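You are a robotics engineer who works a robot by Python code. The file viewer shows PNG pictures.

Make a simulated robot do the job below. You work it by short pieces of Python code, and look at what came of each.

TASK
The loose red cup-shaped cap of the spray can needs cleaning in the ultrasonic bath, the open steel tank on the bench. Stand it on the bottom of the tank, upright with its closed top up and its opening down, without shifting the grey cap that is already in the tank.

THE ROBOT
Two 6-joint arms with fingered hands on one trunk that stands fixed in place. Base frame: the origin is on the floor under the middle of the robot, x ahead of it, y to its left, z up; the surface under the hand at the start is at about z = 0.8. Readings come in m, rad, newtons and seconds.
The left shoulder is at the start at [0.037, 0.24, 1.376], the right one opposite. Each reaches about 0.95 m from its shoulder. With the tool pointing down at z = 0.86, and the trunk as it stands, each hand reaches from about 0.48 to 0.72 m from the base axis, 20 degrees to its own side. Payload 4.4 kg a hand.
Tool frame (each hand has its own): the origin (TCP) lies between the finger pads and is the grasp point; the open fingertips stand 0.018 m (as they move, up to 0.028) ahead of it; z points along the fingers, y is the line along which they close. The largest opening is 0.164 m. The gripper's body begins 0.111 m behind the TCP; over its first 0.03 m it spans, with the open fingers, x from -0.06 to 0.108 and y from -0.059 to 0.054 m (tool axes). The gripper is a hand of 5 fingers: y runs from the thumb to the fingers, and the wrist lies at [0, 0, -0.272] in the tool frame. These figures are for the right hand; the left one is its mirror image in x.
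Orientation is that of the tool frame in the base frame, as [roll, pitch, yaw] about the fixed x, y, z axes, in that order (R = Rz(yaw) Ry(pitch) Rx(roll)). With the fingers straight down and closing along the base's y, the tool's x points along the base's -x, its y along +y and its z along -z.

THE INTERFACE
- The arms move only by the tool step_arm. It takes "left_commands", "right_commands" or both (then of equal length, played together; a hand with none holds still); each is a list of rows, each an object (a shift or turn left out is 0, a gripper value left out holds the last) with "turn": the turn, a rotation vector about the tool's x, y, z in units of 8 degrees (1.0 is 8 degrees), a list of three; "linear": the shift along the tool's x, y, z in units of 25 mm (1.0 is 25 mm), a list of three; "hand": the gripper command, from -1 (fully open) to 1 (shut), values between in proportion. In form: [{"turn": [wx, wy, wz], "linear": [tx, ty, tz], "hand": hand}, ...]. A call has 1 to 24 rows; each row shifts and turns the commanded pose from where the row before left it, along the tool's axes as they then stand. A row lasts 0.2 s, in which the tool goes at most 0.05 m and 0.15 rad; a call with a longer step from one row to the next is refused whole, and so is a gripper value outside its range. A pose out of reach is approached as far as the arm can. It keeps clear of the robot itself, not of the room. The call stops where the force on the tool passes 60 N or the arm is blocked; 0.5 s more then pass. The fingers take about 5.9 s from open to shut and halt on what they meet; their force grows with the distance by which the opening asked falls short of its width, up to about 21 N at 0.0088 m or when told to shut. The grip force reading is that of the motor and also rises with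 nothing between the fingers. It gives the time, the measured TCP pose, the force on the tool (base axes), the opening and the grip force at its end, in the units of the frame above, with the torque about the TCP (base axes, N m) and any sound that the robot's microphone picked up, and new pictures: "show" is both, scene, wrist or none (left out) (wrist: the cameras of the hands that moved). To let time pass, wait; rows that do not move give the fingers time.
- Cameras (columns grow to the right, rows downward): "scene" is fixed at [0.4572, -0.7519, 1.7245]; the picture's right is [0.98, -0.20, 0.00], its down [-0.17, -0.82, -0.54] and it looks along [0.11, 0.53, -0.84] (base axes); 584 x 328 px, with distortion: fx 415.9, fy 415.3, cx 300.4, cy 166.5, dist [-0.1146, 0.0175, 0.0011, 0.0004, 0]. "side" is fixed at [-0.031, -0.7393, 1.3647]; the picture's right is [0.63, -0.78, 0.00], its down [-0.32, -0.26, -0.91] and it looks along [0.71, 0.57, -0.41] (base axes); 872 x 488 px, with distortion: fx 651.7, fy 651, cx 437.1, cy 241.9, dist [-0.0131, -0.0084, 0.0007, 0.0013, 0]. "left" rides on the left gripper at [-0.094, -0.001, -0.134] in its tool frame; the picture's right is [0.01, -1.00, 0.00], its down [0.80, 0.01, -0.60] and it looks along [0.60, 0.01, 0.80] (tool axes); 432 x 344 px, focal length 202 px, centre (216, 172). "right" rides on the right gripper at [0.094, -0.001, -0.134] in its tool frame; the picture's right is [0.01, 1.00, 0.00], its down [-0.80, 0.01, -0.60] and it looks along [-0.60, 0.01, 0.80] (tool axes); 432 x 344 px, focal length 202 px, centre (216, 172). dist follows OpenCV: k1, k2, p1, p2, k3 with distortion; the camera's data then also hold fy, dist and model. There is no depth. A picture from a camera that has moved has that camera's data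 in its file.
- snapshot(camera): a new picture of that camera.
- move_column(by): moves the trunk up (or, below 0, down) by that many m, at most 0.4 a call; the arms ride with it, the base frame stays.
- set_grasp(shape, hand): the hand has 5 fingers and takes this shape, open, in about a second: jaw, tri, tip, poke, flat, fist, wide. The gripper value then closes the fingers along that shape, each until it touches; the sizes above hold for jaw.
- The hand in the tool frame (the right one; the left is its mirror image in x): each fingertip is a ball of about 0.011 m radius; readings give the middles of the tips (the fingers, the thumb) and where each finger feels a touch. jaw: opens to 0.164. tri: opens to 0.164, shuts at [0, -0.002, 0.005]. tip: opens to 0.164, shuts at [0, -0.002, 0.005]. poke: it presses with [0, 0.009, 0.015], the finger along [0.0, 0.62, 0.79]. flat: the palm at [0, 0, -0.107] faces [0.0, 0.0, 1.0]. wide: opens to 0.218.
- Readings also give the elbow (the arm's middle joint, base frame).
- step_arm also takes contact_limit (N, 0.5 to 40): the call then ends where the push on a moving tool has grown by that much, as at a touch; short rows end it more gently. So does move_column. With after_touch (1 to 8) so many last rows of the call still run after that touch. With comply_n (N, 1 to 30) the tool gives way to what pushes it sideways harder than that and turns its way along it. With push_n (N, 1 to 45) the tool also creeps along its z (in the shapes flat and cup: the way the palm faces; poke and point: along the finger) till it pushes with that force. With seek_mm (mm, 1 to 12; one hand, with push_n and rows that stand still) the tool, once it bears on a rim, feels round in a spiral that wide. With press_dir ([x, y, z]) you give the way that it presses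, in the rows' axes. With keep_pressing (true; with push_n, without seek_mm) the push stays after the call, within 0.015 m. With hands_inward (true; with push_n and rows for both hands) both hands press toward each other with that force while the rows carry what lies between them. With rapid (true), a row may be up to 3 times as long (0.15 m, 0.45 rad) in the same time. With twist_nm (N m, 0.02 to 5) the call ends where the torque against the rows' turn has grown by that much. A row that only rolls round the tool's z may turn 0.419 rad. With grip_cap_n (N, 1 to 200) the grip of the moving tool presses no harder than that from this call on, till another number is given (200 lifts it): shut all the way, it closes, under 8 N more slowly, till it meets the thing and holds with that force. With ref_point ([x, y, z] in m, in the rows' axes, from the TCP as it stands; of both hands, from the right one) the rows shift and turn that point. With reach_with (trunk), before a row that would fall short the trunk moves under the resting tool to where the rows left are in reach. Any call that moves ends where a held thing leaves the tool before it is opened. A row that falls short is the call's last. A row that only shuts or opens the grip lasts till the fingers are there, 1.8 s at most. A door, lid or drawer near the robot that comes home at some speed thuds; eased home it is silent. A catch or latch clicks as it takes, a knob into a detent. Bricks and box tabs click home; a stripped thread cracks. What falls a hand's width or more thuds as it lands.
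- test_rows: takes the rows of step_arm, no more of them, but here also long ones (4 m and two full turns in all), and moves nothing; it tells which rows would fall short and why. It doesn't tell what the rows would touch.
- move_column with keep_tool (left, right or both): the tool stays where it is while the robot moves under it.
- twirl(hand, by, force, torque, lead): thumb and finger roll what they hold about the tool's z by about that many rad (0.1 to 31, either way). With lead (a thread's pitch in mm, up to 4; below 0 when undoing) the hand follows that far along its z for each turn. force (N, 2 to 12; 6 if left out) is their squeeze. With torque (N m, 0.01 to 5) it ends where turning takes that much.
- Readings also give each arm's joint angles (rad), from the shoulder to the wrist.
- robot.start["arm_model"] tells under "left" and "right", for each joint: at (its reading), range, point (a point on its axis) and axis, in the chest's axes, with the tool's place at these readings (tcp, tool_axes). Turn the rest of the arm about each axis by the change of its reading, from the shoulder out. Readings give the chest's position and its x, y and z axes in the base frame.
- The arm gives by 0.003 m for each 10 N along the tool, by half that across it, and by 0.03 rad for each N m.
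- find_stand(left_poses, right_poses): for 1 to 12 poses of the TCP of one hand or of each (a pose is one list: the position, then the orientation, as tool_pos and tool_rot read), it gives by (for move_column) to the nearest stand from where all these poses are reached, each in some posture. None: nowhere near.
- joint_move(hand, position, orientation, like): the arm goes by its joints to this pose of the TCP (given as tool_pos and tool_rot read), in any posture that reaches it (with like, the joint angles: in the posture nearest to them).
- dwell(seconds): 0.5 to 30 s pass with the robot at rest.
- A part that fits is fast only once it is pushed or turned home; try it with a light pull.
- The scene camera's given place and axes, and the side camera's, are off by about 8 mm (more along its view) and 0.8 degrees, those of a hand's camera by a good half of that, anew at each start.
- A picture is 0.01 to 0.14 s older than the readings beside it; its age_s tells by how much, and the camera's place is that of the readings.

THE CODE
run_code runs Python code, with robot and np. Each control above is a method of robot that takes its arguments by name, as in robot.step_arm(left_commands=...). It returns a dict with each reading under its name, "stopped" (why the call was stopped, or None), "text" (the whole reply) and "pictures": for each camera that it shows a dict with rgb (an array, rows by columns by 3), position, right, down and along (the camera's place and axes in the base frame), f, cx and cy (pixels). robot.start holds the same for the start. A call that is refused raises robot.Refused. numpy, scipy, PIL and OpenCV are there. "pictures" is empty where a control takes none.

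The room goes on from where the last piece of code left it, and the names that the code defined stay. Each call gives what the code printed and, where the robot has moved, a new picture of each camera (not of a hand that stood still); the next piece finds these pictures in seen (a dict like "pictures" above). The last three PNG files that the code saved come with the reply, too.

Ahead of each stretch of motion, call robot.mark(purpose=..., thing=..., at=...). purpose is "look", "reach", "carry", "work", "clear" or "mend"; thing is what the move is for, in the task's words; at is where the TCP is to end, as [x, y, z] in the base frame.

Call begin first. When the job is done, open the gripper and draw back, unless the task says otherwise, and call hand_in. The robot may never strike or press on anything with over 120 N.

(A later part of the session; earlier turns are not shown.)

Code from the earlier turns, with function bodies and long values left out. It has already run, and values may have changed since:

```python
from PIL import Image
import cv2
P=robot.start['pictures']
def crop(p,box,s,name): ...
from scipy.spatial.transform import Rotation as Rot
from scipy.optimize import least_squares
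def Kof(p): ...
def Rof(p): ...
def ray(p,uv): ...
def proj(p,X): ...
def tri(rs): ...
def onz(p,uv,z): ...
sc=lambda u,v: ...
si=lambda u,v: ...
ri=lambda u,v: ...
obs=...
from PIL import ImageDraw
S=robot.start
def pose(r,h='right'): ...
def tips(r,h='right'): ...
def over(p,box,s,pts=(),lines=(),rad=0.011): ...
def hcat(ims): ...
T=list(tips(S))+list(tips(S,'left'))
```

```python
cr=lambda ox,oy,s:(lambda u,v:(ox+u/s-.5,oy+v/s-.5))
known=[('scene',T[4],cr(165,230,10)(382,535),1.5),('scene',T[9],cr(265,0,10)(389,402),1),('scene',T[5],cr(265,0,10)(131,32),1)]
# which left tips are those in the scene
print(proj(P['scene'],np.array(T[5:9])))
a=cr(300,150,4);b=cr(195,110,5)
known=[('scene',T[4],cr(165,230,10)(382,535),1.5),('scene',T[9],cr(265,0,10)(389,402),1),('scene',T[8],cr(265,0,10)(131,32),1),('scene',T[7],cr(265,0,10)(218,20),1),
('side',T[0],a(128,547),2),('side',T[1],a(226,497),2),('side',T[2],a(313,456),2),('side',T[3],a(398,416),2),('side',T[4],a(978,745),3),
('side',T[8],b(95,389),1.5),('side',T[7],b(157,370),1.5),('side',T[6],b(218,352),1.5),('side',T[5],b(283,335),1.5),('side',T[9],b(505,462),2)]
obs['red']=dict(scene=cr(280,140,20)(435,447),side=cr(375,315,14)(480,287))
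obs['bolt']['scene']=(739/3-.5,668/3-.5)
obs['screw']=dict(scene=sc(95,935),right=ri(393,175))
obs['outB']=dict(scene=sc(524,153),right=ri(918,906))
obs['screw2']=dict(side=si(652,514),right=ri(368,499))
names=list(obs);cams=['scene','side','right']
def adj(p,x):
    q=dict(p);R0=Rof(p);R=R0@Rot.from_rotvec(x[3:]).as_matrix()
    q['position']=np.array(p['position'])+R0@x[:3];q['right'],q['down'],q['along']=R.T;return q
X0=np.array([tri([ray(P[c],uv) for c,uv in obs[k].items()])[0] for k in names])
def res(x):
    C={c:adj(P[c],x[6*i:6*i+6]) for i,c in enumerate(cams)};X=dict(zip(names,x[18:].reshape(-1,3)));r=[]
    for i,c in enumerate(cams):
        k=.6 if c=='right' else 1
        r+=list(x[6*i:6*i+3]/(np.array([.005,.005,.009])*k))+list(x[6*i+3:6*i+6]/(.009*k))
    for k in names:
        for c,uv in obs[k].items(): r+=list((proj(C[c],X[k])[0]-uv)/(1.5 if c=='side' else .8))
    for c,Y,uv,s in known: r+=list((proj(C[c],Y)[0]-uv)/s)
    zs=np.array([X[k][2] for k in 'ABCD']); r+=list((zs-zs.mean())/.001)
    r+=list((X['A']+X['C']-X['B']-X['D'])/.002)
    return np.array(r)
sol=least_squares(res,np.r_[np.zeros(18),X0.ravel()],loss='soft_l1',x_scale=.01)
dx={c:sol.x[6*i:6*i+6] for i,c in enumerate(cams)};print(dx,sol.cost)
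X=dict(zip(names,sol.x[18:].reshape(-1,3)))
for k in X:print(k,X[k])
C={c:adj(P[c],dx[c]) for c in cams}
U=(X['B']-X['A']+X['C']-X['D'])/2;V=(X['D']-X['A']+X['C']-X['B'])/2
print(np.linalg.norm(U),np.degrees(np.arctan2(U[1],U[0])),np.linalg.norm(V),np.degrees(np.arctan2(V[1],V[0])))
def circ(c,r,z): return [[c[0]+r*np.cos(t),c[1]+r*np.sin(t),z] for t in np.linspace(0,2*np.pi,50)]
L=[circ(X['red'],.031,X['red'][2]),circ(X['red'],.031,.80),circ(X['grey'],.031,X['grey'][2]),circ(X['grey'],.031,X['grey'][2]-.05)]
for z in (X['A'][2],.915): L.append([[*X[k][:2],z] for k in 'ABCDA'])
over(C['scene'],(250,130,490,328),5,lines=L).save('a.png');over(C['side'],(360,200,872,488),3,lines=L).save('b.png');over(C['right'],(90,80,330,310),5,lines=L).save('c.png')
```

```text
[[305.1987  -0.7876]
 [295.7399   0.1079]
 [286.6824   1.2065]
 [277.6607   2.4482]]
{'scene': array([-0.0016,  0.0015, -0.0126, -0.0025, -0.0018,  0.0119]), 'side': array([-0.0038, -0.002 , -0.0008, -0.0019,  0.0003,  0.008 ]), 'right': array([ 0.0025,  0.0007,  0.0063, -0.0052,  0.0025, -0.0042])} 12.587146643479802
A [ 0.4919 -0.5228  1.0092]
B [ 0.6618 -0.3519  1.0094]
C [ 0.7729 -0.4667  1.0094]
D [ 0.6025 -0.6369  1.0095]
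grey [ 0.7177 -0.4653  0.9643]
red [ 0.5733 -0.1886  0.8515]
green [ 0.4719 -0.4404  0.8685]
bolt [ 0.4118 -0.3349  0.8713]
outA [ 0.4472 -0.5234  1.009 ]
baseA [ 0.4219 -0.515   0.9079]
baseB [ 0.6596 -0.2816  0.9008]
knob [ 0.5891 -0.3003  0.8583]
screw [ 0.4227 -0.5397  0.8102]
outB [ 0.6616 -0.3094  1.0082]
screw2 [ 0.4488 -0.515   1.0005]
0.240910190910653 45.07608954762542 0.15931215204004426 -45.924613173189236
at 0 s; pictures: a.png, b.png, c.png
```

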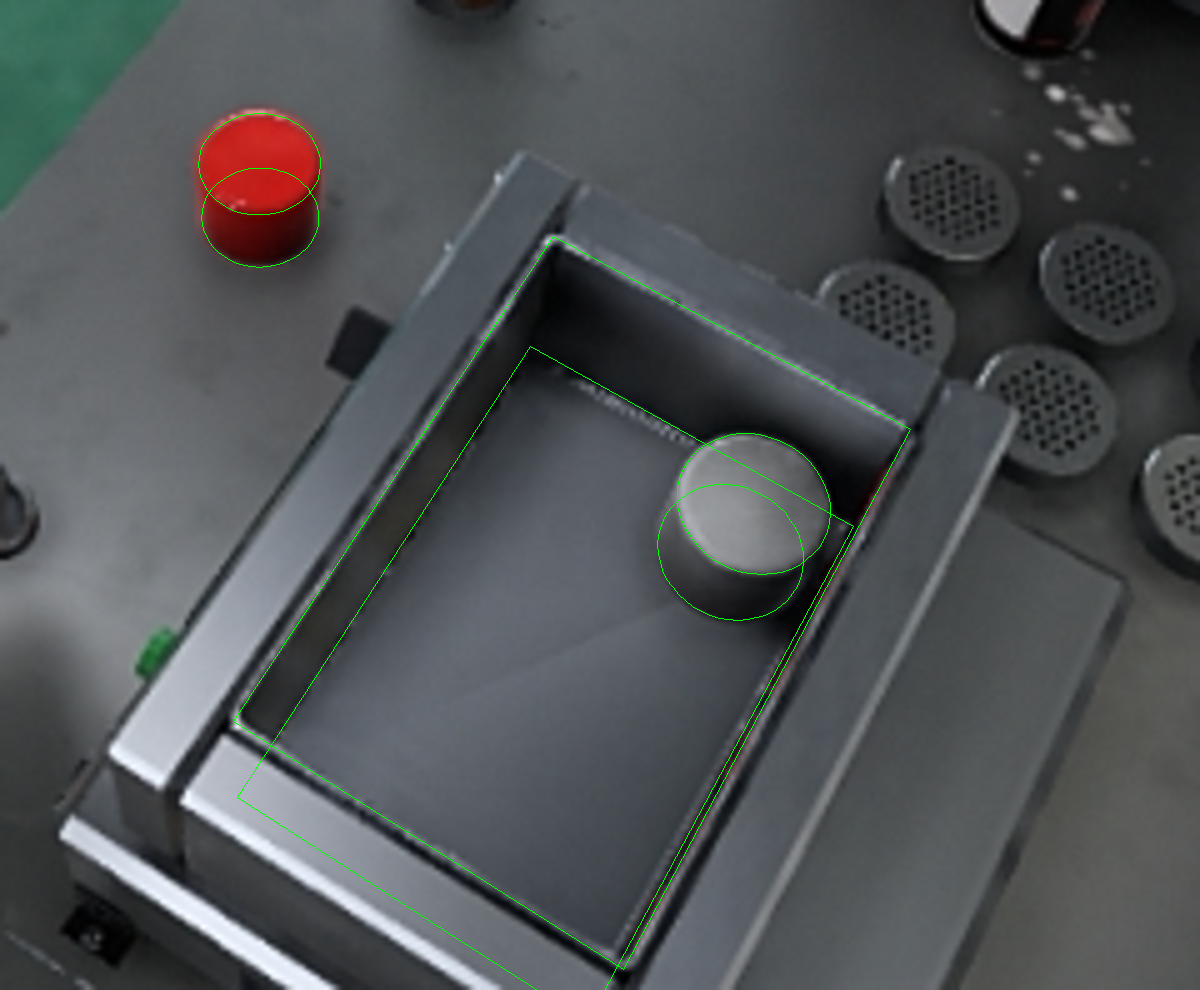

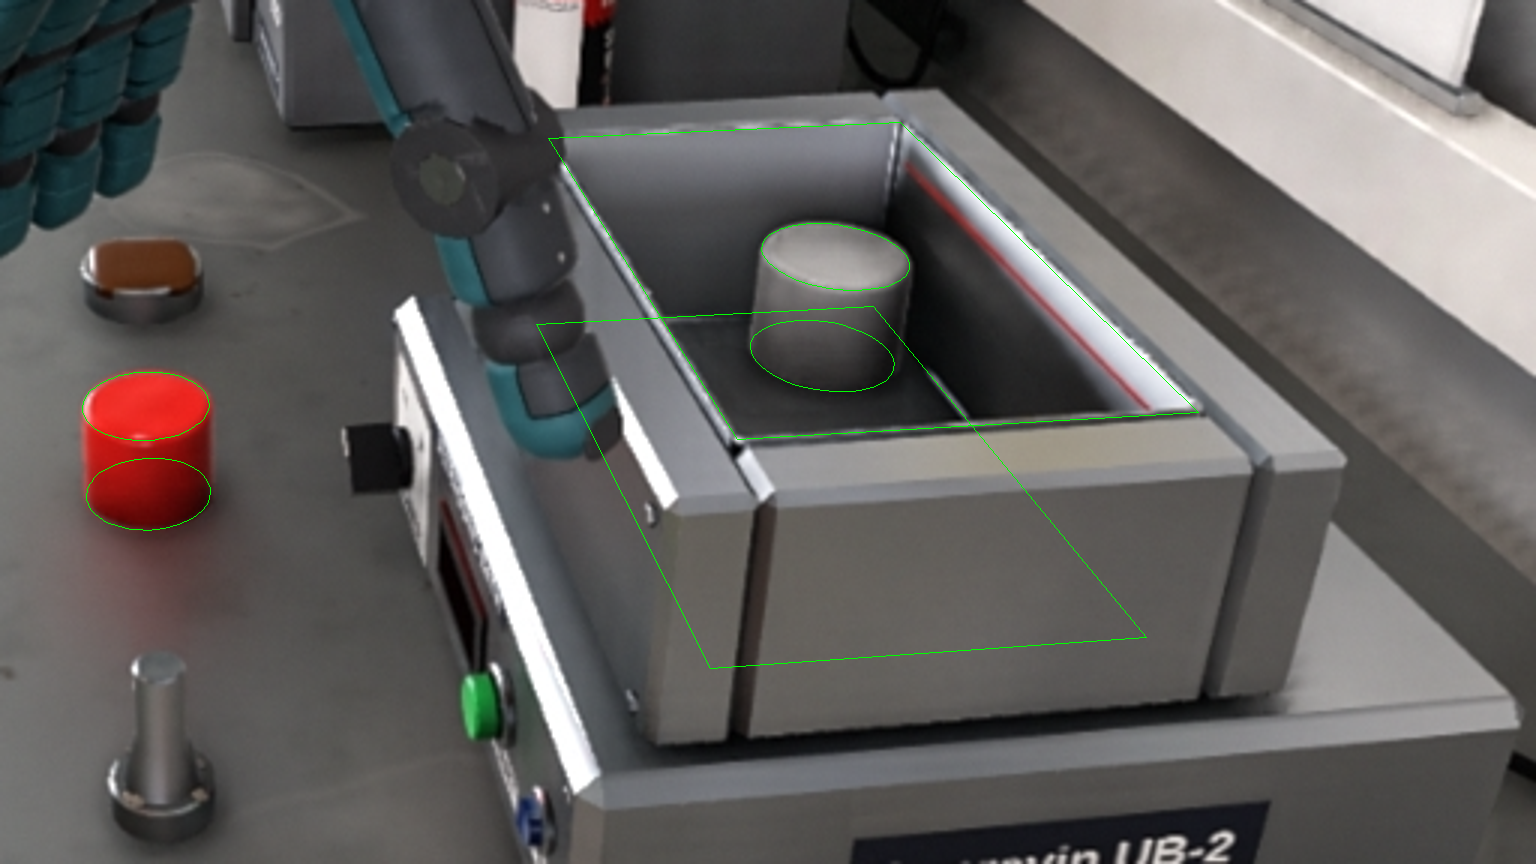

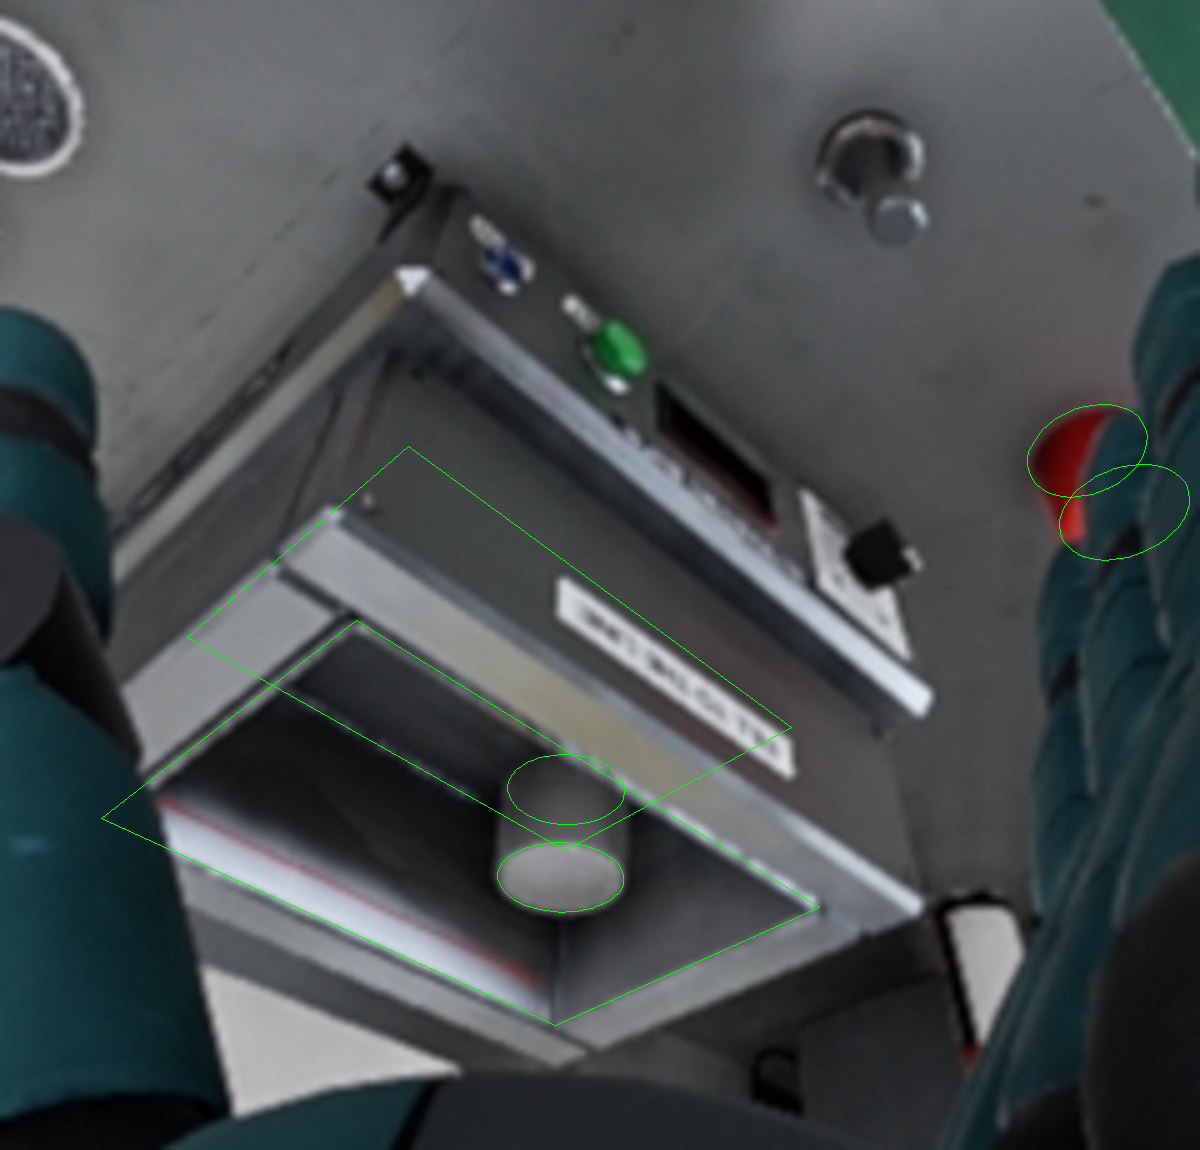

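```python
def Rdown(ydeg):
    t=np.radians(ydeg);y=np.array([np.cos(t),np.sin(t),0]);z=np.array([0,0,-1.]);return np.array([np.cross(y,z),y,z]).T
def rows_from(p,R,poses,hands=None):
    out=[]
    for i,(q,Q) in enumerate(poses):
        row={'linear':(R.T@(q-p)/.025).tolist(),'turn':(Rot.from_matrix(R.T@Q).as_rotvec()/np.radians(8)).tolist()}
        if hands is not None: row['hand']=float(hands[i])
        out.append(row);p,R=q,Q
    return out
def ease(t,k=.6): 
    t=np.clip(t,0,1);return (1-k)*t+k*(3*t*t-2*t**3)
def bez(cp,n,k=.6):
    from math import comb
    cp=np.array(cp,float);m=len(cp)-1;t=np.linspace(0,1,400)
    B=sum(np.outer(comb(m,i)*t**i*(1-t)**(m-i),cp[i]) for i in range(m+1))
    s=np.r_[0,np.cumsum(np.linalg.norm(np.diff(B,axis=0),axis=1))];s/=s[-1]
    e=ease(np.arange(1,n+1)/n,k);return np.array([np.interp(e,s,B[:,j]) for j in range(3)]).T
def show(r):
    for k in r:
        if k.startswith('right') or k in('stopped','t','sound'): print(k,r[k])
p0,R0=pose(S);pre=np.array([.574,-.189,.905]);n=18
pts=bez([p0,[.44,-.30,1.11],[.574,-.189,1.09],pre],n)
ys=90+90*ease(np.arange(1,n+1)/14,.5)
hs=-1+.66*np.clip(np.arange(1,n+1)/12,0,1)
rows1=rows_from(p0,R0,[(q,Rdown(y)) for q,y in zip(pts,ys)],hs)
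nn=np.array([-.7071,.7071,0])
for q,y in zip(pts,ys):print(q,round(y),round(nn@(q-X['outA']),3))
print(robot.test_rows(right_commands=rows1)['text'])
uh=np.array([np.cos(np.radians(44.7)),np.sin(np.radians(44.7)),0]);vh=np.array([uh[1],-uh[0],0])
tk=lambda u,v,z:np.r_[(X['A']+u*uh+v*vh)[:2],z]
seq=[(pre,Rdown(180)),(np.r_[pre[:2],.835],Rdown(180)),(np.r_[pre[:2],1.08],Rdown(190)),(tk(.118,.066,1.08),Rdown(237)),(tk(.118,.066,.94),Rdown(237)),(tk(.118,.066,1.12),Rdown(237))]
print(robot.test_rows(right_commands=rows_from(p0,R0,seq))['text'])
```

```text
[ 0.3489 -0.4309  1.1065] 94 0.135
[ 0.359  -0.4171  1.1067] 99 0.137
[ 0.3717 -0.4004  1.1066] 105 0.14
[ 0.3868 -0.3812  1.106 ] 112 0.143
[ 0.404  -0.3603  1.1045] 119 0.146
[ 0.4232 -0.338   1.1018] 127 0.148
[ 0.4437 -0.3151  1.0974] 135 0.15
[ 0.4653 -0.2921  1.0906] 143 0.151
[ 0.4872 -0.2697  1.0807] 151 0.151
[ 0.5084 -0.2487  1.0671] 158 0.151
[ 0.5279 -0.2302  1.0494] 165 0.15
[ 0.5443 -0.215   1.0277] 171 0.149
[ 0.5568 -0.2039  1.0036] 176 0.148
[ 0.5652 -0.1965  0.9788] 180 0.148
[ 0.5702 -0.1922  0.9553] 180 0.147
[ 0.5728 -0.19    0.9346] 180 0.147
[ 0.5738 -0.1892  0.9176] 180 0.147
[ 0.574 -0.189  0.905] 180 0.147
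right hand would fall short: row 3, 4, 5, 6, 7, 8, 9, 10, 11, 12, 13, 14, 15, 16, 17, 18 (row 3: joint 2 at its end (1 is at the shoulder); short by 0.009 m and 0.035 rad; another posture of the arm reaches the last pose; with reach_with the robot looks for a place from which the rows are in reach)
right fingertips at the last pose, as now bent (base frame): [[0.478, -0.232, 0.902], [0.477, -0.203, 0.902], [0.477, -0.175, 0.902], [0.477, -0.146, 0.902], [0.666, -0.188, 0.906]]
right hand would fall short: row 1, 2, 3, 4, 5, 6 (row 1: joint 2 at its end (1 is at the shoulder); short by 0.359 m and 1.431 rad; the last pose is in reach with the trunk moved by 0.05 m; with reach_with the robot looks for a place from which the rows are in reach)
right fingertips at the last pose, as now bent (base frame): [[0.604, -0.587, 1.118], [0.579, -0.572, 1.118], [0.556, -0.556, 1.118], [0.532, -0.541, 1.118], [0.67, -0.405, 1.121]]
at 0 s; pictures: scene, side
```

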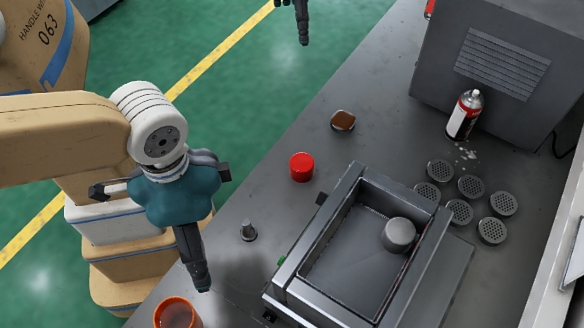

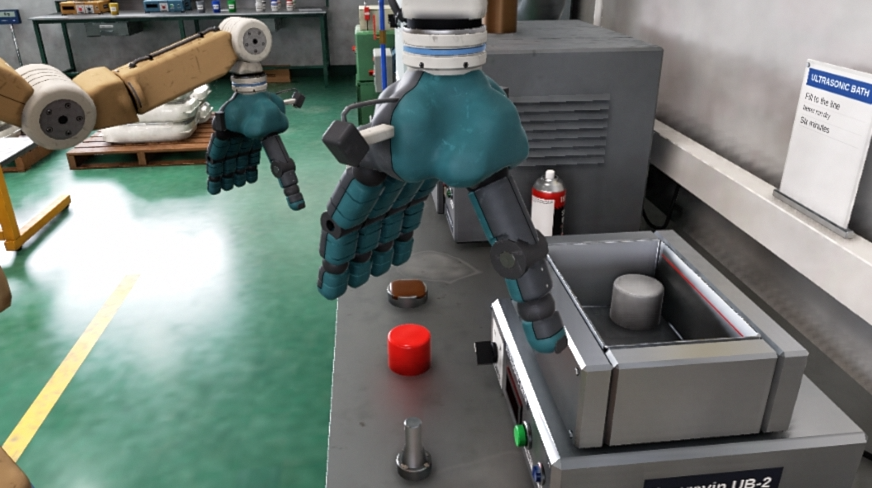

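```python
M=S['arm_model']['right'];at=np.array(M['at']);rng=np.array(M['range']);act=[0,1,3,4,5,6]
cp0=np.array(S['chest position']);CA=np.array(S['chest axes']).T
def fk(q,dz=0,full=False):
    R=np.eye(3);t=np.zeros(3);J=[]
    for i in range(7):
        pt=np.array(M['point'][i]);J.append(cp0+[0,0,dz]+CA@(R@pt+t))
        if i==2:continue
        Ri=Rot.from_rotvec(np.array(M['axis'][i])*(q[i]-at[i])).as_matrix()
        t=R@(pt-Ri@pt)+t;R=R@Ri
    p=cp0+[0,0,dz]+CA@(R@np.array(M['tcp'])+t);Rt=CA@R@np.array(M['tool_axes']).T
    return (p,Rt,J) if full else (p,Rt)
print(fk(at))
def ik(p,R,q0,dz=0):
    def f(x):
        q=np.zeros(7);q[act]=x;a,B=fk(q,dz);return np.r_[a-p,.3*Rot.from_matrix(B@R.T).as_rotvec()]
    s=least_squares(f,np.clip(np.array(q0)[act],rng[act,0]+1e-4,rng[act,1]-1e-4),bounds=(rng[act,0],rng[act,1]),max_nfev=60)
    q=np.zeros(7);q[act]=s.x;return q,np.linalg.norm(s.fun)
def allik(p,R,dz=0,n=25):
    g=np.random.default_rng(0);out=[]
    for _ in range(n):
        q,e=ik(p,R,g.uniform(rng[:,0],rng[:,1]),dz)
        if e<1e-3 and not any(np.abs(q-o).max()<.05 for o in out):out.append(q)
    return out
for dz in(0,.1):
  for p,R in [(p0,R0)]+seq:
    print(dz,p)
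    for q in allik(p,R,dz,16):print('    ',q.round(2),fk(q,dz,True)[2][3].round(2))
```

```text
(array([ 0.3355, -0.4371,  1.1112]), array([[-1.    , -0.0001,  0.0057],
       [-0.0001,  1.    , -0.0025],
       [-0.0057, -0.0025, -1.    ]]))
0 [ 0.3417 -0.4412  1.1063]
     [ 0.01  1.61  0.    2.15 -1.54  1.55  2.15] [ 0.05 -0.59  1.38]
     [-0.38  2.24  0.    2.12  1.99 -0.91 -1.15] [ 0.09 -0.52  1.57]
     [ 0.01  1.61  0.    2.15  1.61 -1.55 -0.99] [ 0.05 -0.59  1.38]
     [-0.38  2.24  0.    2.12 -1.15  0.91  1.99] [ 0.09 -0.52  1.57]
0 [ 0.574 -0.189  0.905]
     [ 0.63  0.07  0.    1.31  0.12 -1.9  -2.97] [ 0.26 -0.24  1.1 ]
0 [ 0.574 -0.189  0.835]
     [ 0.6   0.05  0.    1.14  0.09 -1.71 -2.99] [ 0.25 -0.24  1.09]
0 [ 0.574 -0.189  1.08 ]
0 [ 0.6222 -0.4867  1.08  ]
     [ 0.93  0.71  0.    0.93 -2.57  1.95 -1.14] [ 0.32 -0.42  1.26]
     [ 0.93  0.71  0.    0.93  0.57 -1.95  2.  ] [ 0.32 -0.42  1.26]
0 [ 0.6222 -0.4867  0.94  ]
     [ 0.83  0.61  0.    0.73 -2.64  1.65 -1.21] [ 0.31 -0.4   1.21]
     [ 0.83  0.61  0.    0.73  0.5  -1.65  1.93] [ 0.31 -0.4   1.21]
0 [ 0.6222 -0.4867  1.12  ]
0.1 [ 0.3417 -0.4412  1.1063]
     [-0.03  1.18  0.    2.11 -1.92  1.74  2.07] [ 0.04 -0.57  1.33]
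     [-0.03  1.18  0.    2.11  1.22 -1.74 -1.08] [ 0.04 -0.57  1.33]
0.1 [ 0.574 -0.189  0.905]
     [ 0.6   0.05  0.    1.05  0.09 -1.62 -3.  ] [ 0.25 -0.23  1.19]
0.1 [ 0.574 -0.189  0.835]
     [ 0.65  0.04  0.    0.75  0.09 -1.37 -3.  ] [ 0.26 -0.23  1.2 ]
0.1 [ 0.574 -0.189  1.08 ]
0.1 [ 0.6222 -0.4867  1.08  ]
     [ 0.84  0.64  0.    0.82 -2.62  1.75 -1.18] [ 0.3  -0.41  1.32]
     [ 0.84  0.64  0.    0.82  0.52 -1.75  1.96] [ 0.3  -0.41  1.32]
0.1 [ 0.6222 -0.4867  0.94  ]
0.1 [ 0.6222 -0.4867  1.12  ]
     [ 0.87  0.67  0.    0.88 -2.6   1.84 -1.16] [ 0.31 -0.42  1.33]
     [ 0.87  0.67  0.    0.88  0.55 -1.84  1.98] [ 0.31 -0.42  1.33]
at 0 s; pictures: none, as the robot has not moved
```

```python
qg=np.array([.63,.07,0,1.2,.12,-1.8,2.4])
for dz in(0,.04,.06,.08,.1,.12):
    print('dz',dz)
    for nm,p,y in[('cap.95',np.r_[pre[:2],.95],215),('cap1.0',np.r_[pre[:2],1.0],215),('cap1.06',np.r_[pre[:2],1.06],215),('rim',np.array([.63,-.33,1.07]),225),('over',tk(.118,.066,1.07),237),('floor',tk(.118,.066,.94),237)]:
        q,e=ik(p,Rdown(y),qg,dz);print('  ',nm,q.round(2),round(e,4))
eul=lambda R:Rot.from_matrix(R).as_euler('xyz').tolist()
ps=[(np.r_[pre[:2],.835],215),(np.r_[pre[:2],1.0],215),(np.array([.62,-.27,1.06]),222),(np.array([.63,-.33,1.07]),225),(tk(.118,.066,1.07),237),(tk(.118,.066,.935),237)]
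print(robot.find_stand(right_poses=[list(map(float,p))+eul(Rdown(y)) for p,y in ps])['text'])
for dz,z in((.08,.98),):
    q1,e=ik(np.r_[pre[:2],z],Rdown(215),qg,dz)
    for t in np.linspace(0,1,13):
        p,R=fk(at+(q1-at)*t,dz);print(round(t,2),p,R[:,2],R[:,1],round(nn@(p-X['outA']),3))
```

```text
dz 0
   cap.95 [ 0.67  0.09  0.    1.38  0.15 -2.01  2.72] 0.0021
   cap1.0 [ 0.73  0.13  0.    1.36  0.21 -2.01  2.74] 0.0348
   cap1.06 [ 0.82  0.18  0.    1.31  0.3  -2.01  2.77] 0.0708
   rim [ 0.93  0.46  0.    1.09  0.45 -2.01  2.43] 0.0189
   over [ 0.92  0.71  0.    0.92  0.57 -1.93  2.  ] 0.0
   floor [ 0.83  0.61  0.    0.73  0.5  -1.65  1.93] 0.0
dz 0.04
   cap.95 [ 0.63  0.07  0.    1.32  0.12 -1.92  2.71] 0.0
   cap1.0 [ 0.68  0.1   0.    1.38  0.16 -2.01  2.73] 0.0088
   cap1.06 [ 0.75  0.14  0.    1.35  0.24 -2.01  2.75] 0.0473
   rim [ 0.86  0.43  0.    1.15  0.42 -2.    2.44] 0.0
   over [ 0.88  0.68  0.    0.89  0.55 -1.86  1.98] 0.0
   floor [ 0.85  0.58  0.    0.6   0.48 -1.54  1.9 ] 0.0
dz 0.06
   cap.95 [ 0.62  0.07  0.    1.28  0.11 -1.86  2.7 ] 0.0
   cap1.0 [ 0.66  0.09  0.    1.37  0.14 -1.99  2.72] 0.0
   cap1.06 [ 0.73  0.13  0.    1.36  0.21 -2.01  2.74] 0.0348
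   rim [ 0.84  0.41  0.    1.13  0.41 -1.96  2.43] 0.0
   over [ 0.86  0.66  0.    0.87  0.54 -1.82  1.98] 0.0
   floor [ 0.87  0.56  0.    0.5   0.47 -1.46  1.87] 0.0
dz 0.08
   cap.95 [ 0.61  0.06  0.    1.23  0.1  -1.81  2.69] 0.0
   cap1.0 [ 0.64  0.08  0.    1.33  0.13 -1.94  2.71] 0.0
   cap1.06 [ 0.7   0.11  0.    1.37  0.18 -2.01  2.74] 0.022
   rim [ 0.82  0.4   0.    1.1   0.39 -1.92  2.42] 0.0
   over [ 0.85  0.65  0.    0.84  0.53 -1.77  1.97] 0.0
   floor [ 0.92  0.55  0.    0.33  0.45 -1.36  1.83] 0.0
dz 0.1
   cap.95 [ 0.6   0.06  0.    1.18  0.1  -1.75  2.69] 0.0
   cap1.0 [ 0.63  0.07  0.    1.3   0.12 -1.89  2.7 ] 0.0
   cap1.06 [ 0.68  0.1   0.    1.38  0.16 -2.01  2.73] 0.0088
   rim [ 0.8   0.39  0.    1.08  0.38 -1.88  2.41] 0.0
   over [ 0.84  0.63  0.    0.8   0.52 -1.73  1.95] 0.0
   floor [ 0.97  0.53  0.    0.18  0.45 -1.25  1.79] 0.0041
dz 0.12
   cap.95 [ 0.6   0.05  0.    1.13  0.09 -1.7   2.68] 0.0
   cap1.0 [ 0.61  0.06  0.    1.26  0.11 -1.84  2.7 ] 0.0
   cap1.06 [ 0.66  0.09  0.    1.37  0.14 -1.99  2.72] 0.0
   rim [ 0.79  0.38  0.    1.04  0.37 -1.83  2.4 ] 0.0
   over [ 0.83  0.62  0.    0.76  0.51 -1.68  1.94] 0.0
   floor [ 0.95  0.52  0.    0.18  0.45 -1.21  1.79] 0.0103
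by: None
0.0 [ 0.3355 -0.4371  1.1912] [ 0.0057 -0.0025 -1.    ] [-0.0001  1.     -0.0025] 0.14
0.08 [ 0.4259 -0.3821  1.2172] [ 0.3096  0.303  -0.9013] [0.1475 0.9211 0.3604] 0.115
0.17 [ 0.5122 -0.3583  1.2797] [ 0.5969  0.4828 -0.6408] [0.1901 0.6908 0.6976] 0.071
0.25 [ 0.582  -0.375   1.3562] [ 0.8154  0.495  -0.3004] [0.1305 0.3485 0.9282] 0.01
0.33 [ 0.6297 -0.4294  1.42  ] [0.9395 0.3422 0.0177] [-0.0046 -0.0389  0.9993] -0.063
0.42 [ 0.6571 -0.5063  1.4475] [0.9725 0.0719 0.2217] [-0.1765 -0.3939  0.9021] -0.136
0.5 [ 0.6706 -0.5822  1.4261] [ 0.9371 -0.2367  0.2566] [-0.3491 -0.651   0.6741] -0.2
0.58 [ 0.6773 -0.6316  1.3573] [ 0.8605 -0.4955  0.1188] [-0.4998 -0.7755  0.3858] -0.239
0.67 [ 0.6805 -0.6342  1.2561] [ 0.7601 -0.633  -0.1469] [-0.6221 -0.7742  0.1171] -0.243
0.75 [ 0.6782 -0.5806  1.1461] [ 0.6365 -0.6164 -0.4637] [-0.7193 -0.6914 -0.0682] -0.204
0.83 [ 0.6642 -0.4755  1.0523] [ 0.4764 -0.4613 -0.7486] [-0.7931 -0.5929 -0.1394] -0.12
0.92 [ 0.6308 -0.3366  0.9939] [ 0.2648 -0.2274 -0.9372] [-0.8342 -0.5415 -0.1043] 0.002
1.0 [ 0.574 -0.189  0.98 ] [ 0.     -0.     -1.0001] [-0.8192 -0.5736  0.    ] 0.147
at 0 s; pictures: scene, side
```

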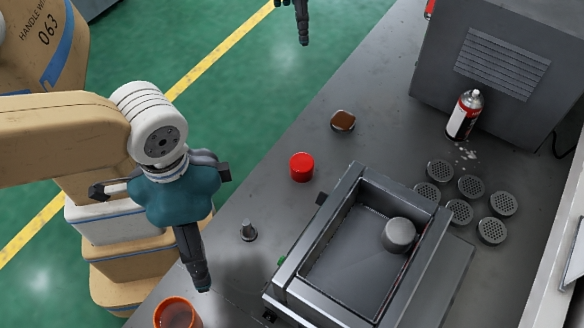

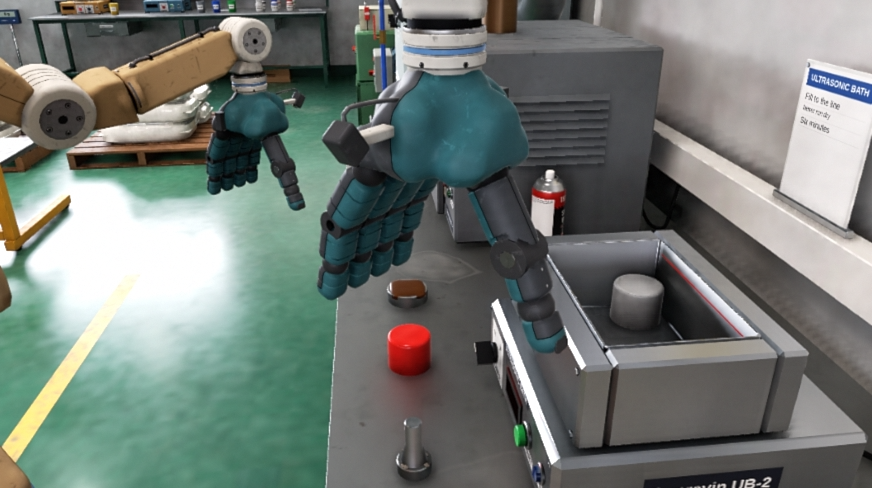

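```python
def Rl(y,lean,fwd=0):
    # lean: wrist toward tool +x ; fwd: fingers tilt toward base +x
    return Rot.from_rotvec([0,-np.radians(fwd),0]).as_matrix()@Rdown(y)@Rot.from_rotvec([0,-np.radians(lean),0]).as_matrix()
print(Rl(180,9)[:,2],Rl(180,0,9)[:,2])
qb=np.array([.63,.2,0,1.2,-2.7,1.8,0])
for lean in(8,10,12):
    print('lean',lean)
    for nm,p,y,f in[('grasp',np.r_[pre[:2],.845],180,0),('cap.9',np.r_[pre[:2],.91],180,0),('cap1.0',np.r_[pre[:2],1.0],180,10),('cap1.06',np.r_[pre[:2],1.06],180,17),('pre rim',np.array([.6,-.28,1.07]),200,12),('rim',np.array([.61,-.36,1.08]),215,7),('over',tk(.118,.064,1.08),232,0),('floor',tk(.118,.064,.95),232,0),('floor',tk(.105,.064,.95),232,0)]:
        q,e=ik(p,Rl(y,lean,f),qb);print('  ',nm,q.round(2),round(e,4))
for p,R in[(np.r_[pre[:2],.845],Rl(180,10)),(np.r_[pre[:2],.91],Rl(180,10)),(tk(.118,.064,1.08),Rl(232,10)),(tk(.118,.064,.95),Rl(232,10))]:
    print(robot.find_stand(right_poses=[list(map(float,p))+eul(R)])['text'], robot.test_rows(right_commands=rows_from(p0,R0,[(p,R)]))['text'])
for tgt,R in((np.r_[pre[:2],.93],Rl(180,10,2)),(np.array([.55,-.21,1.02]),Rl(175,10,16))):
    q1,e=ik(tgt,R,qb);print(q1,e)
    for t in np.linspace(0,1,11):
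        p,R=fk(at+(q1-at)*t);print(round(t,2),p,R[:,2],R[:,1],round(nn@(p-X['outA']),3))
```

```text
[ 0.      0.1564 -0.9877] [ 0.1564  0.     -0.9877]
lean 8
   grasp [ 0.58  0.12  0.    1.18 -2.85  1.71  0.14] 0.0
   cap.9 [ 0.61  0.15  0.    1.32 -2.81  1.88  0.2 ] 0.0
   cap1.0 [ 0.59  0.18  0.    1.65 -2.79  2.    0.26] 0.0
   cap1.06 [ 0.58  0.22  0.    1.82 -2.74  2.01  0.31] 0.012
   pre rim [ 0.7   0.47  0.    1.55 -2.48  2.01 -0.07] 0.0086
   rim [ 0.81  0.6   0.    1.26 -2.42  2.01 -0.48] 0.0129
   over [ 1.1   0.7   0.    0.58 -2.61  1.92 -1.17] 0.0
   floor [ 1.12  0.61  0.    0.18 -2.67  1.54 -1.29] 0.0035
   floor [ 1.11  0.63  0.    0.18 -2.67  1.55 -1.31] 0.0002
lean 10
   grasp [ 0.58  0.14  0.    1.17 -2.8   1.7   0.14] 0.0
   cap.9 [ 0.61  0.17  0.    1.32 -2.76  1.87  0.2 ] 0.0
   cap1.0 [ 0.58  0.2   0.    1.65 -2.73  1.99  0.27] 0.0
   cap1.06 [ 0.59  0.24  0.    1.82 -2.68  2.01  0.33] 0.0067
   pre rim [ 0.71  0.48  0.    1.53 -2.44  2.01 -0.07] 0.0055
   rim [ 0.83  0.61  0.    1.22 -2.39  2.01 -0.5 ] 0.0129
   over [ 1.18  0.69  0.    0.42 -2.65  1.88 -1.22] 0.0
   floor [ 1.12  0.62  0.    0.18 -2.66  1.56 -1.29] 0.0103
   floor [ 1.11  0.63  0.    0.18 -2.66  1.57 -1.31] 0.007
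lean 12
   grasp [ 0.58  0.16  0.    1.17 -2.75  1.69  0.13] 0.0
   cap.9 [ 0.61  0.19  0.    1.32 -2.71  1.86  0.2 ] 0.0
   cap1.0 [ 0.58  0.22  0.    1.65 -2.67  1.97  0.29] 0.0
   cap1.06 [ 0.59  0.26  0.    1.82 -2.63  2.01  0.34] 0.0009
   pre rim [ 0.72  0.5   0.    1.5  -2.4   2.01 -0.07] 0.0023
   rim [ 0.84  0.61  0.    1.17 -2.37  2.01 -0.51] 0.013
   over [ 1.29  0.69  0.    0.18 -2.7   1.8  -1.29] 0.003
   floor [ 1.12  0.62  0.    0.18 -2.65  1.58 -1.3 ] 0.0172
   floor [ 1.11  0.64  0.    0.18 -2.65  1.59 -1.31] 0.0139
by: -0.1 right hand would fall short: row 1 (row 1: joint 2 at its end (1 is at the shoulder); short by 0.384 m and 1.396 rad; another posture of the arm reaches the last pose; with reach_with the robot looks for a place from which the rows are in reach)
right fingertips at the last pose, as now bent (base frame): [[0.478, -0.23, 0.835], [0.478, -0.201, 0.84], [0.478, -0.174, 0.845], [0.478, -0.145, 0.85], [0.667, -0.188, 0.846]]
by: 0.0 right hand would fall short: row 1 (row 1: joint 2 at its end (1 is at the shoulder); short by 0.35 m and 1.379 rad; another posture of the arm reaches the last pose; with reach_with the robot looks for a place from which the rows are in reach)
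right fingertips at the last pose, as now bent (base frame): [[0.477, -0.23, 0.9], [0.477, -0.201, 0.905], [0.477, -0.174, 0.91], [0.477, -0.145, 0.915], [0.666, -0.188, 0.911]]
by: None right hand would fall short: row 1 (row 1: joint 2 at its end (1 is at the shoulder); short by 0.222 m and 1.937 rad; another posture of the arm reaches the last pose; with reach_with the robot looks for a place from which the rows are in reach)
right fingertips at the last pose, as now bent (base frame): [[0.592, -0.583, 1.071], [0.57, -0.566, 1.076], [0.548, -0.549, 1.081], [0.525, -0.531, 1.086], [0.675, -0.409, 1.081]]
by: None right hand would fall short: row 1 (row 1: joint 2 at its end (1 is at the shoulder); short by 0.266 m and 2.042 rad; the last pose is in reach with the trunk moved by -0.05 m; with reach_with the robot looks for a place from which the rows are in reach)
right fingertips at the last pose, as now bent (base frame): [[0.593, -0.583, 0.941], [0.57, -0.566, 0.946], [0.548, -0.549, 0.951], [0.526, -0.531, 0.956], [0.676, -0.409, 0.951]]
[ 0.5997  0.1747  0.      1.3994 -2.7522  1.9033  0.2164] 6.382670176398324e-09
0.0 [ 0.3355 -0.4371  1.1112] [ 0.0057 -0.0025 -1.    ] [-0.0001  1.     -0.0025] 0.14
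0.1 [ 0.375  -0.465   1.1119] [ 0.1211  0.0046 -0.9927] [-0.1593  0.9871 -0.0148] 0.092
0.2 [ 0.41   -0.4897  1.1054] [ 0.2145  0.0076 -0.9768] [-0.2907  0.9552 -0.0564] 0.05
0.3 [ 0.4413 -0.507   1.0904] [ 0.2811  0.0101 -0.9597] [-0.399   0.9107 -0.1073] 0.016
0.4 [ 0.4702 -0.5128  1.0669] [ 0.3192  0.0167 -0.9476] [-0.4949  0.8557 -0.1516] -0.009
0.5 [ 0.4976 -0.5032  1.0368] [ 0.3291  0.0314 -0.9438] [-0.5892  0.7879 -0.1792] -0.021
0.6 [ 0.5235 -0.4752  1.0036] [ 0.3125  0.0564 -0.9483] [-0.6886  0.7011 -0.1852] -0.02
0.7 [ 0.5468 -0.4277  0.9719] [ 0.2714  0.0902 -0.9583] [-0.7923  0.5862 -0.1692] -0.003
0.8 [ 0.5651 -0.3617  0.9465] [ 0.2084  0.1275 -0.9698] [-0.8911  0.4336 -0.1345] 0.031
0.9 [ 0.5752 -0.2805  0.9317] [ 0.1274  0.159  -0.9791] [-0.9676  0.2373 -0.0873] 0.081
1.0 [ 0.574 -0.189  0.93 ] [ 0.0344  0.1736 -0.9843] [-0.9994 -0.     -0.0349] 0.147
[ 0.4716  0.2584  0.      1.8757 -2.6837  1.9755  0.3835] 4.715965139614013e-12
0.0 [ 0.3355 -0.4371  1.1112] [ 0.0057 -0.0025 -1.    ] [-0.0001  1.     -0.0025] 0.14
0.1 [ 0.3572 -0.4499  1.1049] [ 0.0826  0.0125 -0.9966] [-0.1815  0.9834 -0.0027] 0.116
0.2 [ 0.3804 -0.4582  1.0948] [ 0.1546  0.024  -0.9877] [-0.3419  0.9393 -0.0306] 0.093
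0.3 [ 0.4051 -0.4603  1.0816] [ 0.2183  0.0336 -0.9754] [-0.4776  0.8752 -0.0767] 0.074
0.4 [ 0.4309 -0.4546  1.0664] [ 0.2707  0.043  -0.9618] [-0.5898  0.797  -0.1303] 0.06
0.5 [ 0.4572 -0.4397  1.0506] [ 0.3099  0.054  -0.9493] [-0.6823  0.708  -0.1824] 0.052
0.6 [ 0.4831 -0.4146  1.0356] [ 0.3346  0.0684 -0.9399] [-0.76    0.6094 -0.2262] 0.052
0.7 [ 0.5072 -0.3785  1.0233] [ 0.3444  0.0875 -0.9348] [-0.8267  0.5002 -0.2578] 0.06
0.8 [ 0.5277 -0.3317  1.0155] [ 0.3393  0.1119 -0.9341] [-0.8837  0.3783 -0.2757] 0.079
0.9 [ 0.5427 -0.275   1.014 ] [ 0.3196  0.1411 -0.937 ] [-0.9291  0.2412 -0.2806] 0.108
1.0 [ 0.55 -0.21  1.02] [ 0.286   0.173  -0.9425] [-0.9577  0.0871 -0.2746] 0.149
at 0 s; pictures: scene, side
```

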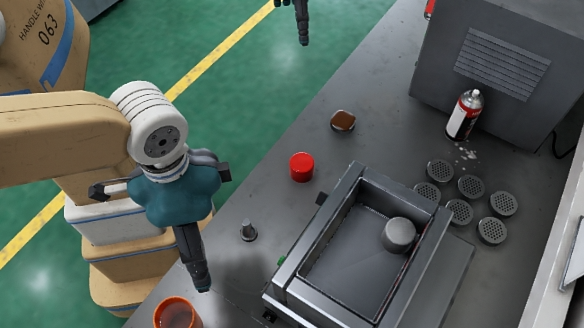

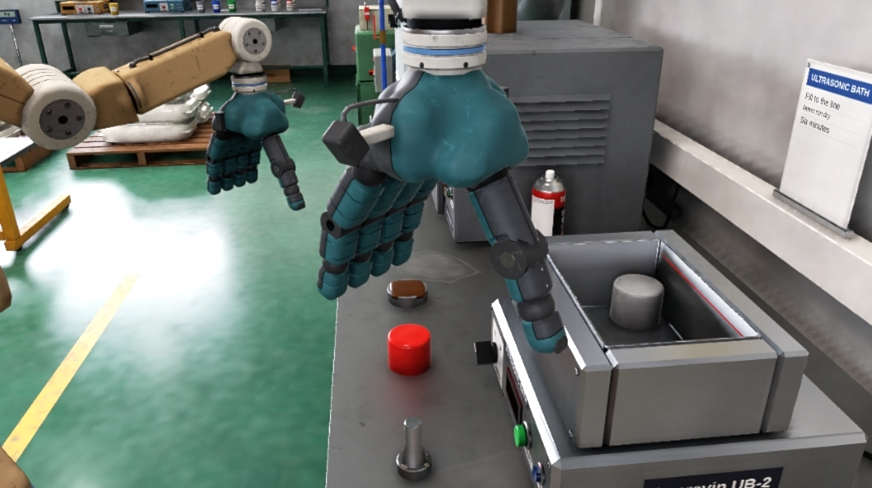

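```python
r3=cr(0,0,3)
for nm,s_,r_ in(('f0 knuckle',a(122,300),r3(1220,422)),('thumb knuckle',a(828,440),r3(203,602))):
    Y,e=tri([ray(C['side'],s_),ray(C['right'],r_)]);print(nm,R0.T@(Y-p0),e)
HP=np.array([[.06,.105,.018],[-.06,.105,.018],[0,.105,.018],[0,-.115,.018],[.064,.1,-.06],[-.064,.1,-.06],[0,-.1,-.06],[.11,0,-.11],[.11,0,-.16],[.064,-.06,-.11],[-.064,-.06,-.11],[.064,.06,-.17],[-.064,.06,-.17]])
def dbox(Y,lo,hi):
    Z=np.c_[(Y-X['A'])@uh,(Y-X['A'])@vh,Y[:,2]];d=np.maximum(np.array(lo)-Z,Z-np.array(hi))
    return np.where((d>0).any(1),np.linalg.norm(np.maximum(d,0),axis=1),d.max(1))
def clear(p,R):
    Y=p+HP@R.T
    return min(dbox(Y,[-.035,-.035,0],[.275,.195,1.01]).min(),dbox(Y,[-.05,-.09,0],[.29,.28,.91]).min())
qpre,e=ik(pre,Rdown(215),qg);print(qpre,e)
def paths(x,n=9):
    qv=np.zeros(7);qv[act]=x[:6];qc=np.zeros(7);qc[act]=x[6:]
    t=np.linspace(0,1,n)[:,None]
    return at+(qv-at)*t,(1-t)**2*qv+2*t*(1-t)*qc+t*t*qpre
def cost(x):
    A_,B_=paths(x);F=[fk(q,0,True) for q in np.r_[A_,B_[1:]]];c=0
    for f,g in zip(F,F[1:]): c+=np.linalg.norm(f[0]-g[0])+.06*np.arccos(np.clip((np.trace(f[1].T@g[1])-1)/2,-1,1))
    for f in F[:-3]: c+=200*max(0,.075-clear(f[0],f[1]))**2
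    for f in F[:-3]: c+=50*max(0,1.09-f[2][3][2])**2+50*max(0,1.15-f[2][5][2])**2
    for f in F: c+=50*max(0,.36-np.linalg.norm(f[2][3][:2]))**2
    return c
from scipy.optimize import minimize
x0=np.r_[-.1,1.0,2.2,.5,-.5,1.5, .2,.5,2,.5,-1.3,2.2]
bd=[(-.8,2),(.1,1.45),(.3,2.35),(-1,2),(-1.9,-.4),(-2.8,2.8)]*2
o=minimize(cost,x0,bounds=bd,method='L-BFGS-B',options=dict(maxiter=40));print(o.x,o.fun)
for seg in paths(o.x):
    for q in seg:
        p,R,J=fk(q,0,True);print(q.round(2),p.round(3),R[:,2].round(2),R[:,1].round(2),'elb',J[3].round(2),'wr',J[5].round(2),round(clear(p,R),3))
    print()
```

```text
f0 knuckle [ 0.0496  0.0809 -0.057 ] [0.0001, 0.0001]
thumb knuckle [ 0.016  -0.0691 -0.0586] [0.0016, 0.0016]
[ 0.6289  0.0714  0.      1.3069  0.1192 -1.9028  2.7043] 4.0900151216739117e-11
[-0.311   1.0114  2.35    0.3711 -0.4     1.5264  0.5324  0.8842  2.35
  2.     -1.9     1.3707] 1.1206808771797054
[-0.29  2.12  0.    2.16 -1.25  1.03  2.07] [ 0.336 -0.437  1.111] [ 0.01 -0.   -1.  ] [-0.  1. -0.] elb [ 0.07 -0.55  1.54] wr [ 0.33 -0.44  1.38] 0.139
[-0.29  1.98  0.    2.19 -1.05  0.85  2.  ] [ 0.349 -0.347  1.104] [ 0.1   0.35 -0.93] [0.06 0.93 0.36] elb [ 0.06 -0.57  1.5 ] wr [ 0.32 -0.44  1.36] 0.128
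[-0.29  1.84  0.    2.21 -0.85  0.67  1.93] [ 0.375 -0.277  1.128] [ 0.24  0.62 -0.75] [0.12 0.75 0.65] elb [ 0.04 -0.58  1.46] wr [ 0.31 -0.44  1.33] 0.177
[-0.3   1.7   0.    2.23 -0.65  0.49  1.87] [ 0.408 -0.237  1.167] [ 0.4   0.76 -0.52] [0.17 0.49 0.85] elb [ 0.03 -0.59  1.41] wr [ 0.3  -0.44  1.31] 0.209
[-0.3   1.57  0.    2.26 -0.44  0.31  1.8 ] [ 0.443 -0.228  1.205] [ 0.57  0.77 -0.29] [0.21 0.21 0.96] elb [ 0.01 -0.6   1.36] wr [ 0.29 -0.44  1.28] 0.211
[-0.3   1.43  0.    2.28 -0.24  0.14  1.73] [ 0.474 -0.244  1.228] [ 0.72  0.68 -0.13] [ 0.25 -0.08  0.97] elb [-0.   -0.59  1.32] wr [ 0.28 -0.43  1.26] 0.206
[-0.31  1.29  0.    2.3  -0.04 -0.04  1.66] [ 0.497 -0.272  1.228] [ 0.84  0.54 -0.06] [ 0.28 -0.33  0.9 ] elb [-0.02 -0.58  1.27] wr [ 0.27 -0.42  1.24] 0.195
[-0.31  1.15  0.    2.33  0.17 -0.22  1.59] [ 0.507 -0.295  1.203] [ 0.91  0.4  -0.09] [ 0.32 -0.55  0.77] elb [-0.03 -0.56  1.23] wr [ 0.26 -0.4   1.23] 0.188
[-0.31  1.01  0.    2.35  0.37 -0.4   1.53] [ 0.503 -0.302  1.161] [ 0.93  0.32 -0.19] [ 0.37 -0.72  0.59] elb [-0.04 -0.54  1.19] wr [ 0.25 -0.39  1.21] 0.163

[-0.31  1.01  0.    2.35  0.37 -0.4   1.53] [ 0.503 -0.302  1.161] [ 0.93  0.32 -0.19] [ 0.37 -0.72  0.59] elb [-0.04 -0.54  1.19] wr [ 0.25 -0.39  1.21] 0.163
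[-0.11  0.97  0.    2.33  0.72 -0.75  1.51] [ 0.524 -0.282  1.146] [ 0.86  0.34 -0.39] [ 0.48 -0.81  0.35] elb [ 0.02 -0.53  1.17] wr [ 0.29 -0.37  1.25] 0.115
[ 0.06  0.9   0.    2.28  0.97 -1.06  1.54] [ 0.524 -0.251  1.135] [ 0.72  0.41 -0.55] [ 0.56 -0.82  0.12] elb [ 0.07 -0.52  1.15] wr [ 0.33 -0.36  1.29] 0.083
[ 0.22  0.82  0.    2.2   1.1  -1.31  1.62] [ 0.523 -0.227  1.129] [ 0.58  0.47 -0.66] [ 0.57 -0.82 -0.08] elb [ 0.12 -0.5   1.14] wr [ 0.36 -0.36  1.31] 0.08
[ 0.35  0.71  0.    2.09  1.12 -1.53  1.74] [ 0.533 -0.215  1.121] [ 0.47  0.49 -0.74] [ 0.48 -0.84 -0.25] elb [ 0.17 -0.46  1.13] wr [ 0.41 -0.35  1.32] 0.085
[ 0.45  0.58  0.    1.94  1.04 -1.69  1.91] [ 0.556 -0.209  1.1  ] [ 0.38  0.46 -0.8 ] [ 0.27 -0.89 -0.38] elb [ 0.2  -0.42  1.12] wr [ 0.45 -0.33  1.32] 0.068
[ 0.53  0.43  0.    1.76  0.84 -1.81  2.13] [ 0.582 -0.204  1.057] [ 0.3   0.39 -0.87] [-0.07 -0.9  -0.42] elb [ 0.24 -0.37  1.11] wr [ 0.5  -0.31  1.29] 0.019
[ 0.59  0.26  0.    1.55  0.53 -1.88  2.39] [ 0.594 -0.197  0.988] [ 0.18  0.24 -0.95] [-0.49 -0.82 -0.3 ] elb [ 0.25 -0.31  1.1 ] wr [ 0.55 -0.26  1.25] 0.031
[ 0.63  0.07  0.    1.31  0.12 -1.9   2.7 ] [ 0.574 -0.189  0.905] [ 0. -0. -1.] [-0.82 -0.57  0.  ] elb [ 0.26 -0.24  1.1 ] wr [ 0.57 -0.19  1.18] 0.036
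at 0 s; pictures: none, as the robot has not moved
```

```python
def boxl(p,R,lo,hi):
    import itertools
    V_=np.array(list(itertools.product(*zip(lo,hi))));return [[p+R@V_[i],p+R@V_[j]] for i in range(8) for j in range(i) if (V_[i]!=V_[j]).sum()==1]
L=boxl(p0,R0,[.085,-.016,-.165],[.125,.016,-.125])
hcat([over(C['scene'],(70,140,250,240),5,lines=L),over(C['side'],(300,70,440,190),5,lines=L)]).save('a.png')
HP=np.r_[HP,[[.125,.016,-.15],[.125,-.016,-.15]]]
qv=np.array([-.2,.85,0,2.28,.42,-.65,1.6]);pv,Rv=fk(qv)
for t in np.linspace(0,1,9):
    p,R,J=fk(at+(qv-at)*t,0,True);print(p.round(3),R[:,2].round(2),J[3].round(2),round(clear(p,R),3))
from scipy.spatial.transform import Slerp
def seg2(pv,Rv,n=18):
    pts=bez([pv,pv+[.01,.07,-.02],[.56,-.175,1.02],pre],n)
    sl=Slerp([0,1],Rot.from_matrix([Rv,Rdown(231)]))
    return [(q,sl(t).as_matrix()) for q,t in zip(pts,ease(np.arange(1,n+1)/n))]
q=qv
for p,R in seg2(pv,Rv):
    q,e=ik(p,R,q);print(q.round(2),round(e,4),p.round(3),fk(q,0,True)[2][3].round(2),round(clear(p,R),3))
print(robot.test_rows(right_commands=rows_from(p0,R0,[(pv,Rot.from_matrix(Rv).as_matrix())]))['text'])
```

```text
[ 0.336 -0.437  1.111] [ 0.01 -0.   -1.  ] [ 0.07 -0.55  1.54] 0.139
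[ 0.364 -0.342  1.11 ] [ 0.15  0.38 -0.91] [ 0.05 -0.57  1.49] 0.123
[ 0.404 -0.275  1.145] [ 0.33  0.64 -0.69] [ 0.04 -0.59  1.44] 0.166
[ 0.449 -0.246  1.194] [ 0.52  0.74 -0.42] [ 0.02 -0.6   1.39] 0.19
[ 0.491 -0.256  1.236] [ 0.71  0.69 -0.18] [ 0.01 -0.59  1.34] 0.198
[ 0.524 -0.29   1.251] [ 0.85  0.53 -0.04] [ 0.   -0.58  1.28] 0.192
[ 0.543 -0.326  1.232] [ 0.94  0.34 -0.03] [-0.   -0.57  1.23] 0.171
[ 0.547 -0.345  1.184] [ 0.97  0.21 -0.14] [-0.01 -0.54  1.18] 0.157
[ 0.535 -0.332  1.123] [ 0.94  0.18 -0.31] [-0.01 -0.51  1.14] 0.098
[-0.17  0.79  0.    2.3   0.41 -0.75  1.6 ] 0.0 [ 0.536 -0.325  1.121] [-0.01 -0.49  1.12] 0.092
[-0.12  0.7   0.    2.33  0.38 -0.89  1.58] 0.0 [ 0.537 -0.315  1.117] [ 0.01 -0.47  1.1 ] 0.085
[-0.07  0.58  0.    2.34  0.34 -1.05  1.57] 0.0 [ 0.539 -0.303  1.111] [ 0.02 -0.43  1.07] 0.075
[-0.01  0.44  0.    2.35  0.26 -1.21  1.54] 0.0 [ 0.541 -0.29   1.104] [ 0.05 -0.39  1.05] 0.063
[ 0.05  0.29  0.    2.34  0.17 -1.37  1.52] 0.0 [ 0.544 -0.276  1.095] [ 0.07 -0.34  1.03] 0.053
[ 0.11  0.15  0.    2.32  0.05 -1.49  1.5 ] 0.0 [ 0.546 -0.261  1.084] [ 0.09 -0.29  1.02] 0.051
[ 0.17  0.03  0.    2.27 -0.07 -1.59  1.51] 0.0 [ 0.549 -0.247  1.07 ] [ 0.11 -0.25  1.02] 0.06
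[ 0.22 -0.05  0.    2.21 -0.17 -1.67  1.56] 0.0 [ 0.552 -0.234  1.056] [ 0.13 -0.22  1.03] 0.062
[ 0.28 -0.1   0.    2.13 -0.24 -1.73  1.63] 0.0 [ 0.555 -0.222  1.039] [ 0.14 -0.2   1.04] 0.062
[ 0.33 -0.11  0.    2.04 -0.27 -1.79  1.73] 0.0 [ 0.558 -0.211  1.022] [ 0.16 -0.19  1.04] 0.044
[ 0.38 -0.1   0.    1.94 -0.26 -1.84  1.84] 0.0 [ 0.561 -0.203  1.004] [ 0.18 -0.19  1.05] 0.039
[ 0.43 -0.08  0.    1.84 -0.22 -1.88  1.96] 0.0 [ 0.563 -0.196  0.986] [ 0.19 -0.2   1.06] 0.046
[ 0.47 -0.05  0.    1.73 -0.17 -1.91  2.08] 0.0 [ 0.566 -0.191  0.968] [ 0.21 -0.21  1.07] 0.052
[ 0.51 -0.02  0.    1.63 -0.1  -1.93  2.18] 0.0 [ 0.568 -0.189  0.951] [ 0.22 -0.22  1.07] 0.034
[ 0.55  0.01  0.    1.53 -0.03 -1.93  2.27] 0.0 [ 0.57  -0.188  0.936] [ 0.23 -0.22  1.08] 0.017
[ 0.58  0.03  0.    1.44  0.03 -1.92  2.34] 0.0 [ 0.572 -0.188  0.923] [ 0.24 -0.23  1.09] 0.013
[ 0.61  0.06  0.    1.37  0.08 -1.91  2.39] 0.0 [ 0.573 -0.188  0.913] [ 0.25 -0.24  1.09] 0.016
[ 0.63  0.07  0.    1.31  0.12 -1.9   2.43] 0.0 [ 0.574 -0.189  0.905] [ 0.26 -0.24  1.1 ] 0.018
right hand would fall short: row 1 (row 1: the arm can't take that pose from this posture; short by 0.17 m and 2.059 rad; another posture of the arm reaches the last pose; with reach_with the robot looks for a place from which the rows are in reach)
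right fingertips at the last pose, as now bent (base frame): [[0.573, -0.391, 1.2], [0.568, -0.404, 1.175], [0.562, -0.417, 1.151], [0.557, -0.431, 1.126], [0.506, -0.248, 1.088]]
at 0 s; pictures: scene, side, a.png
```

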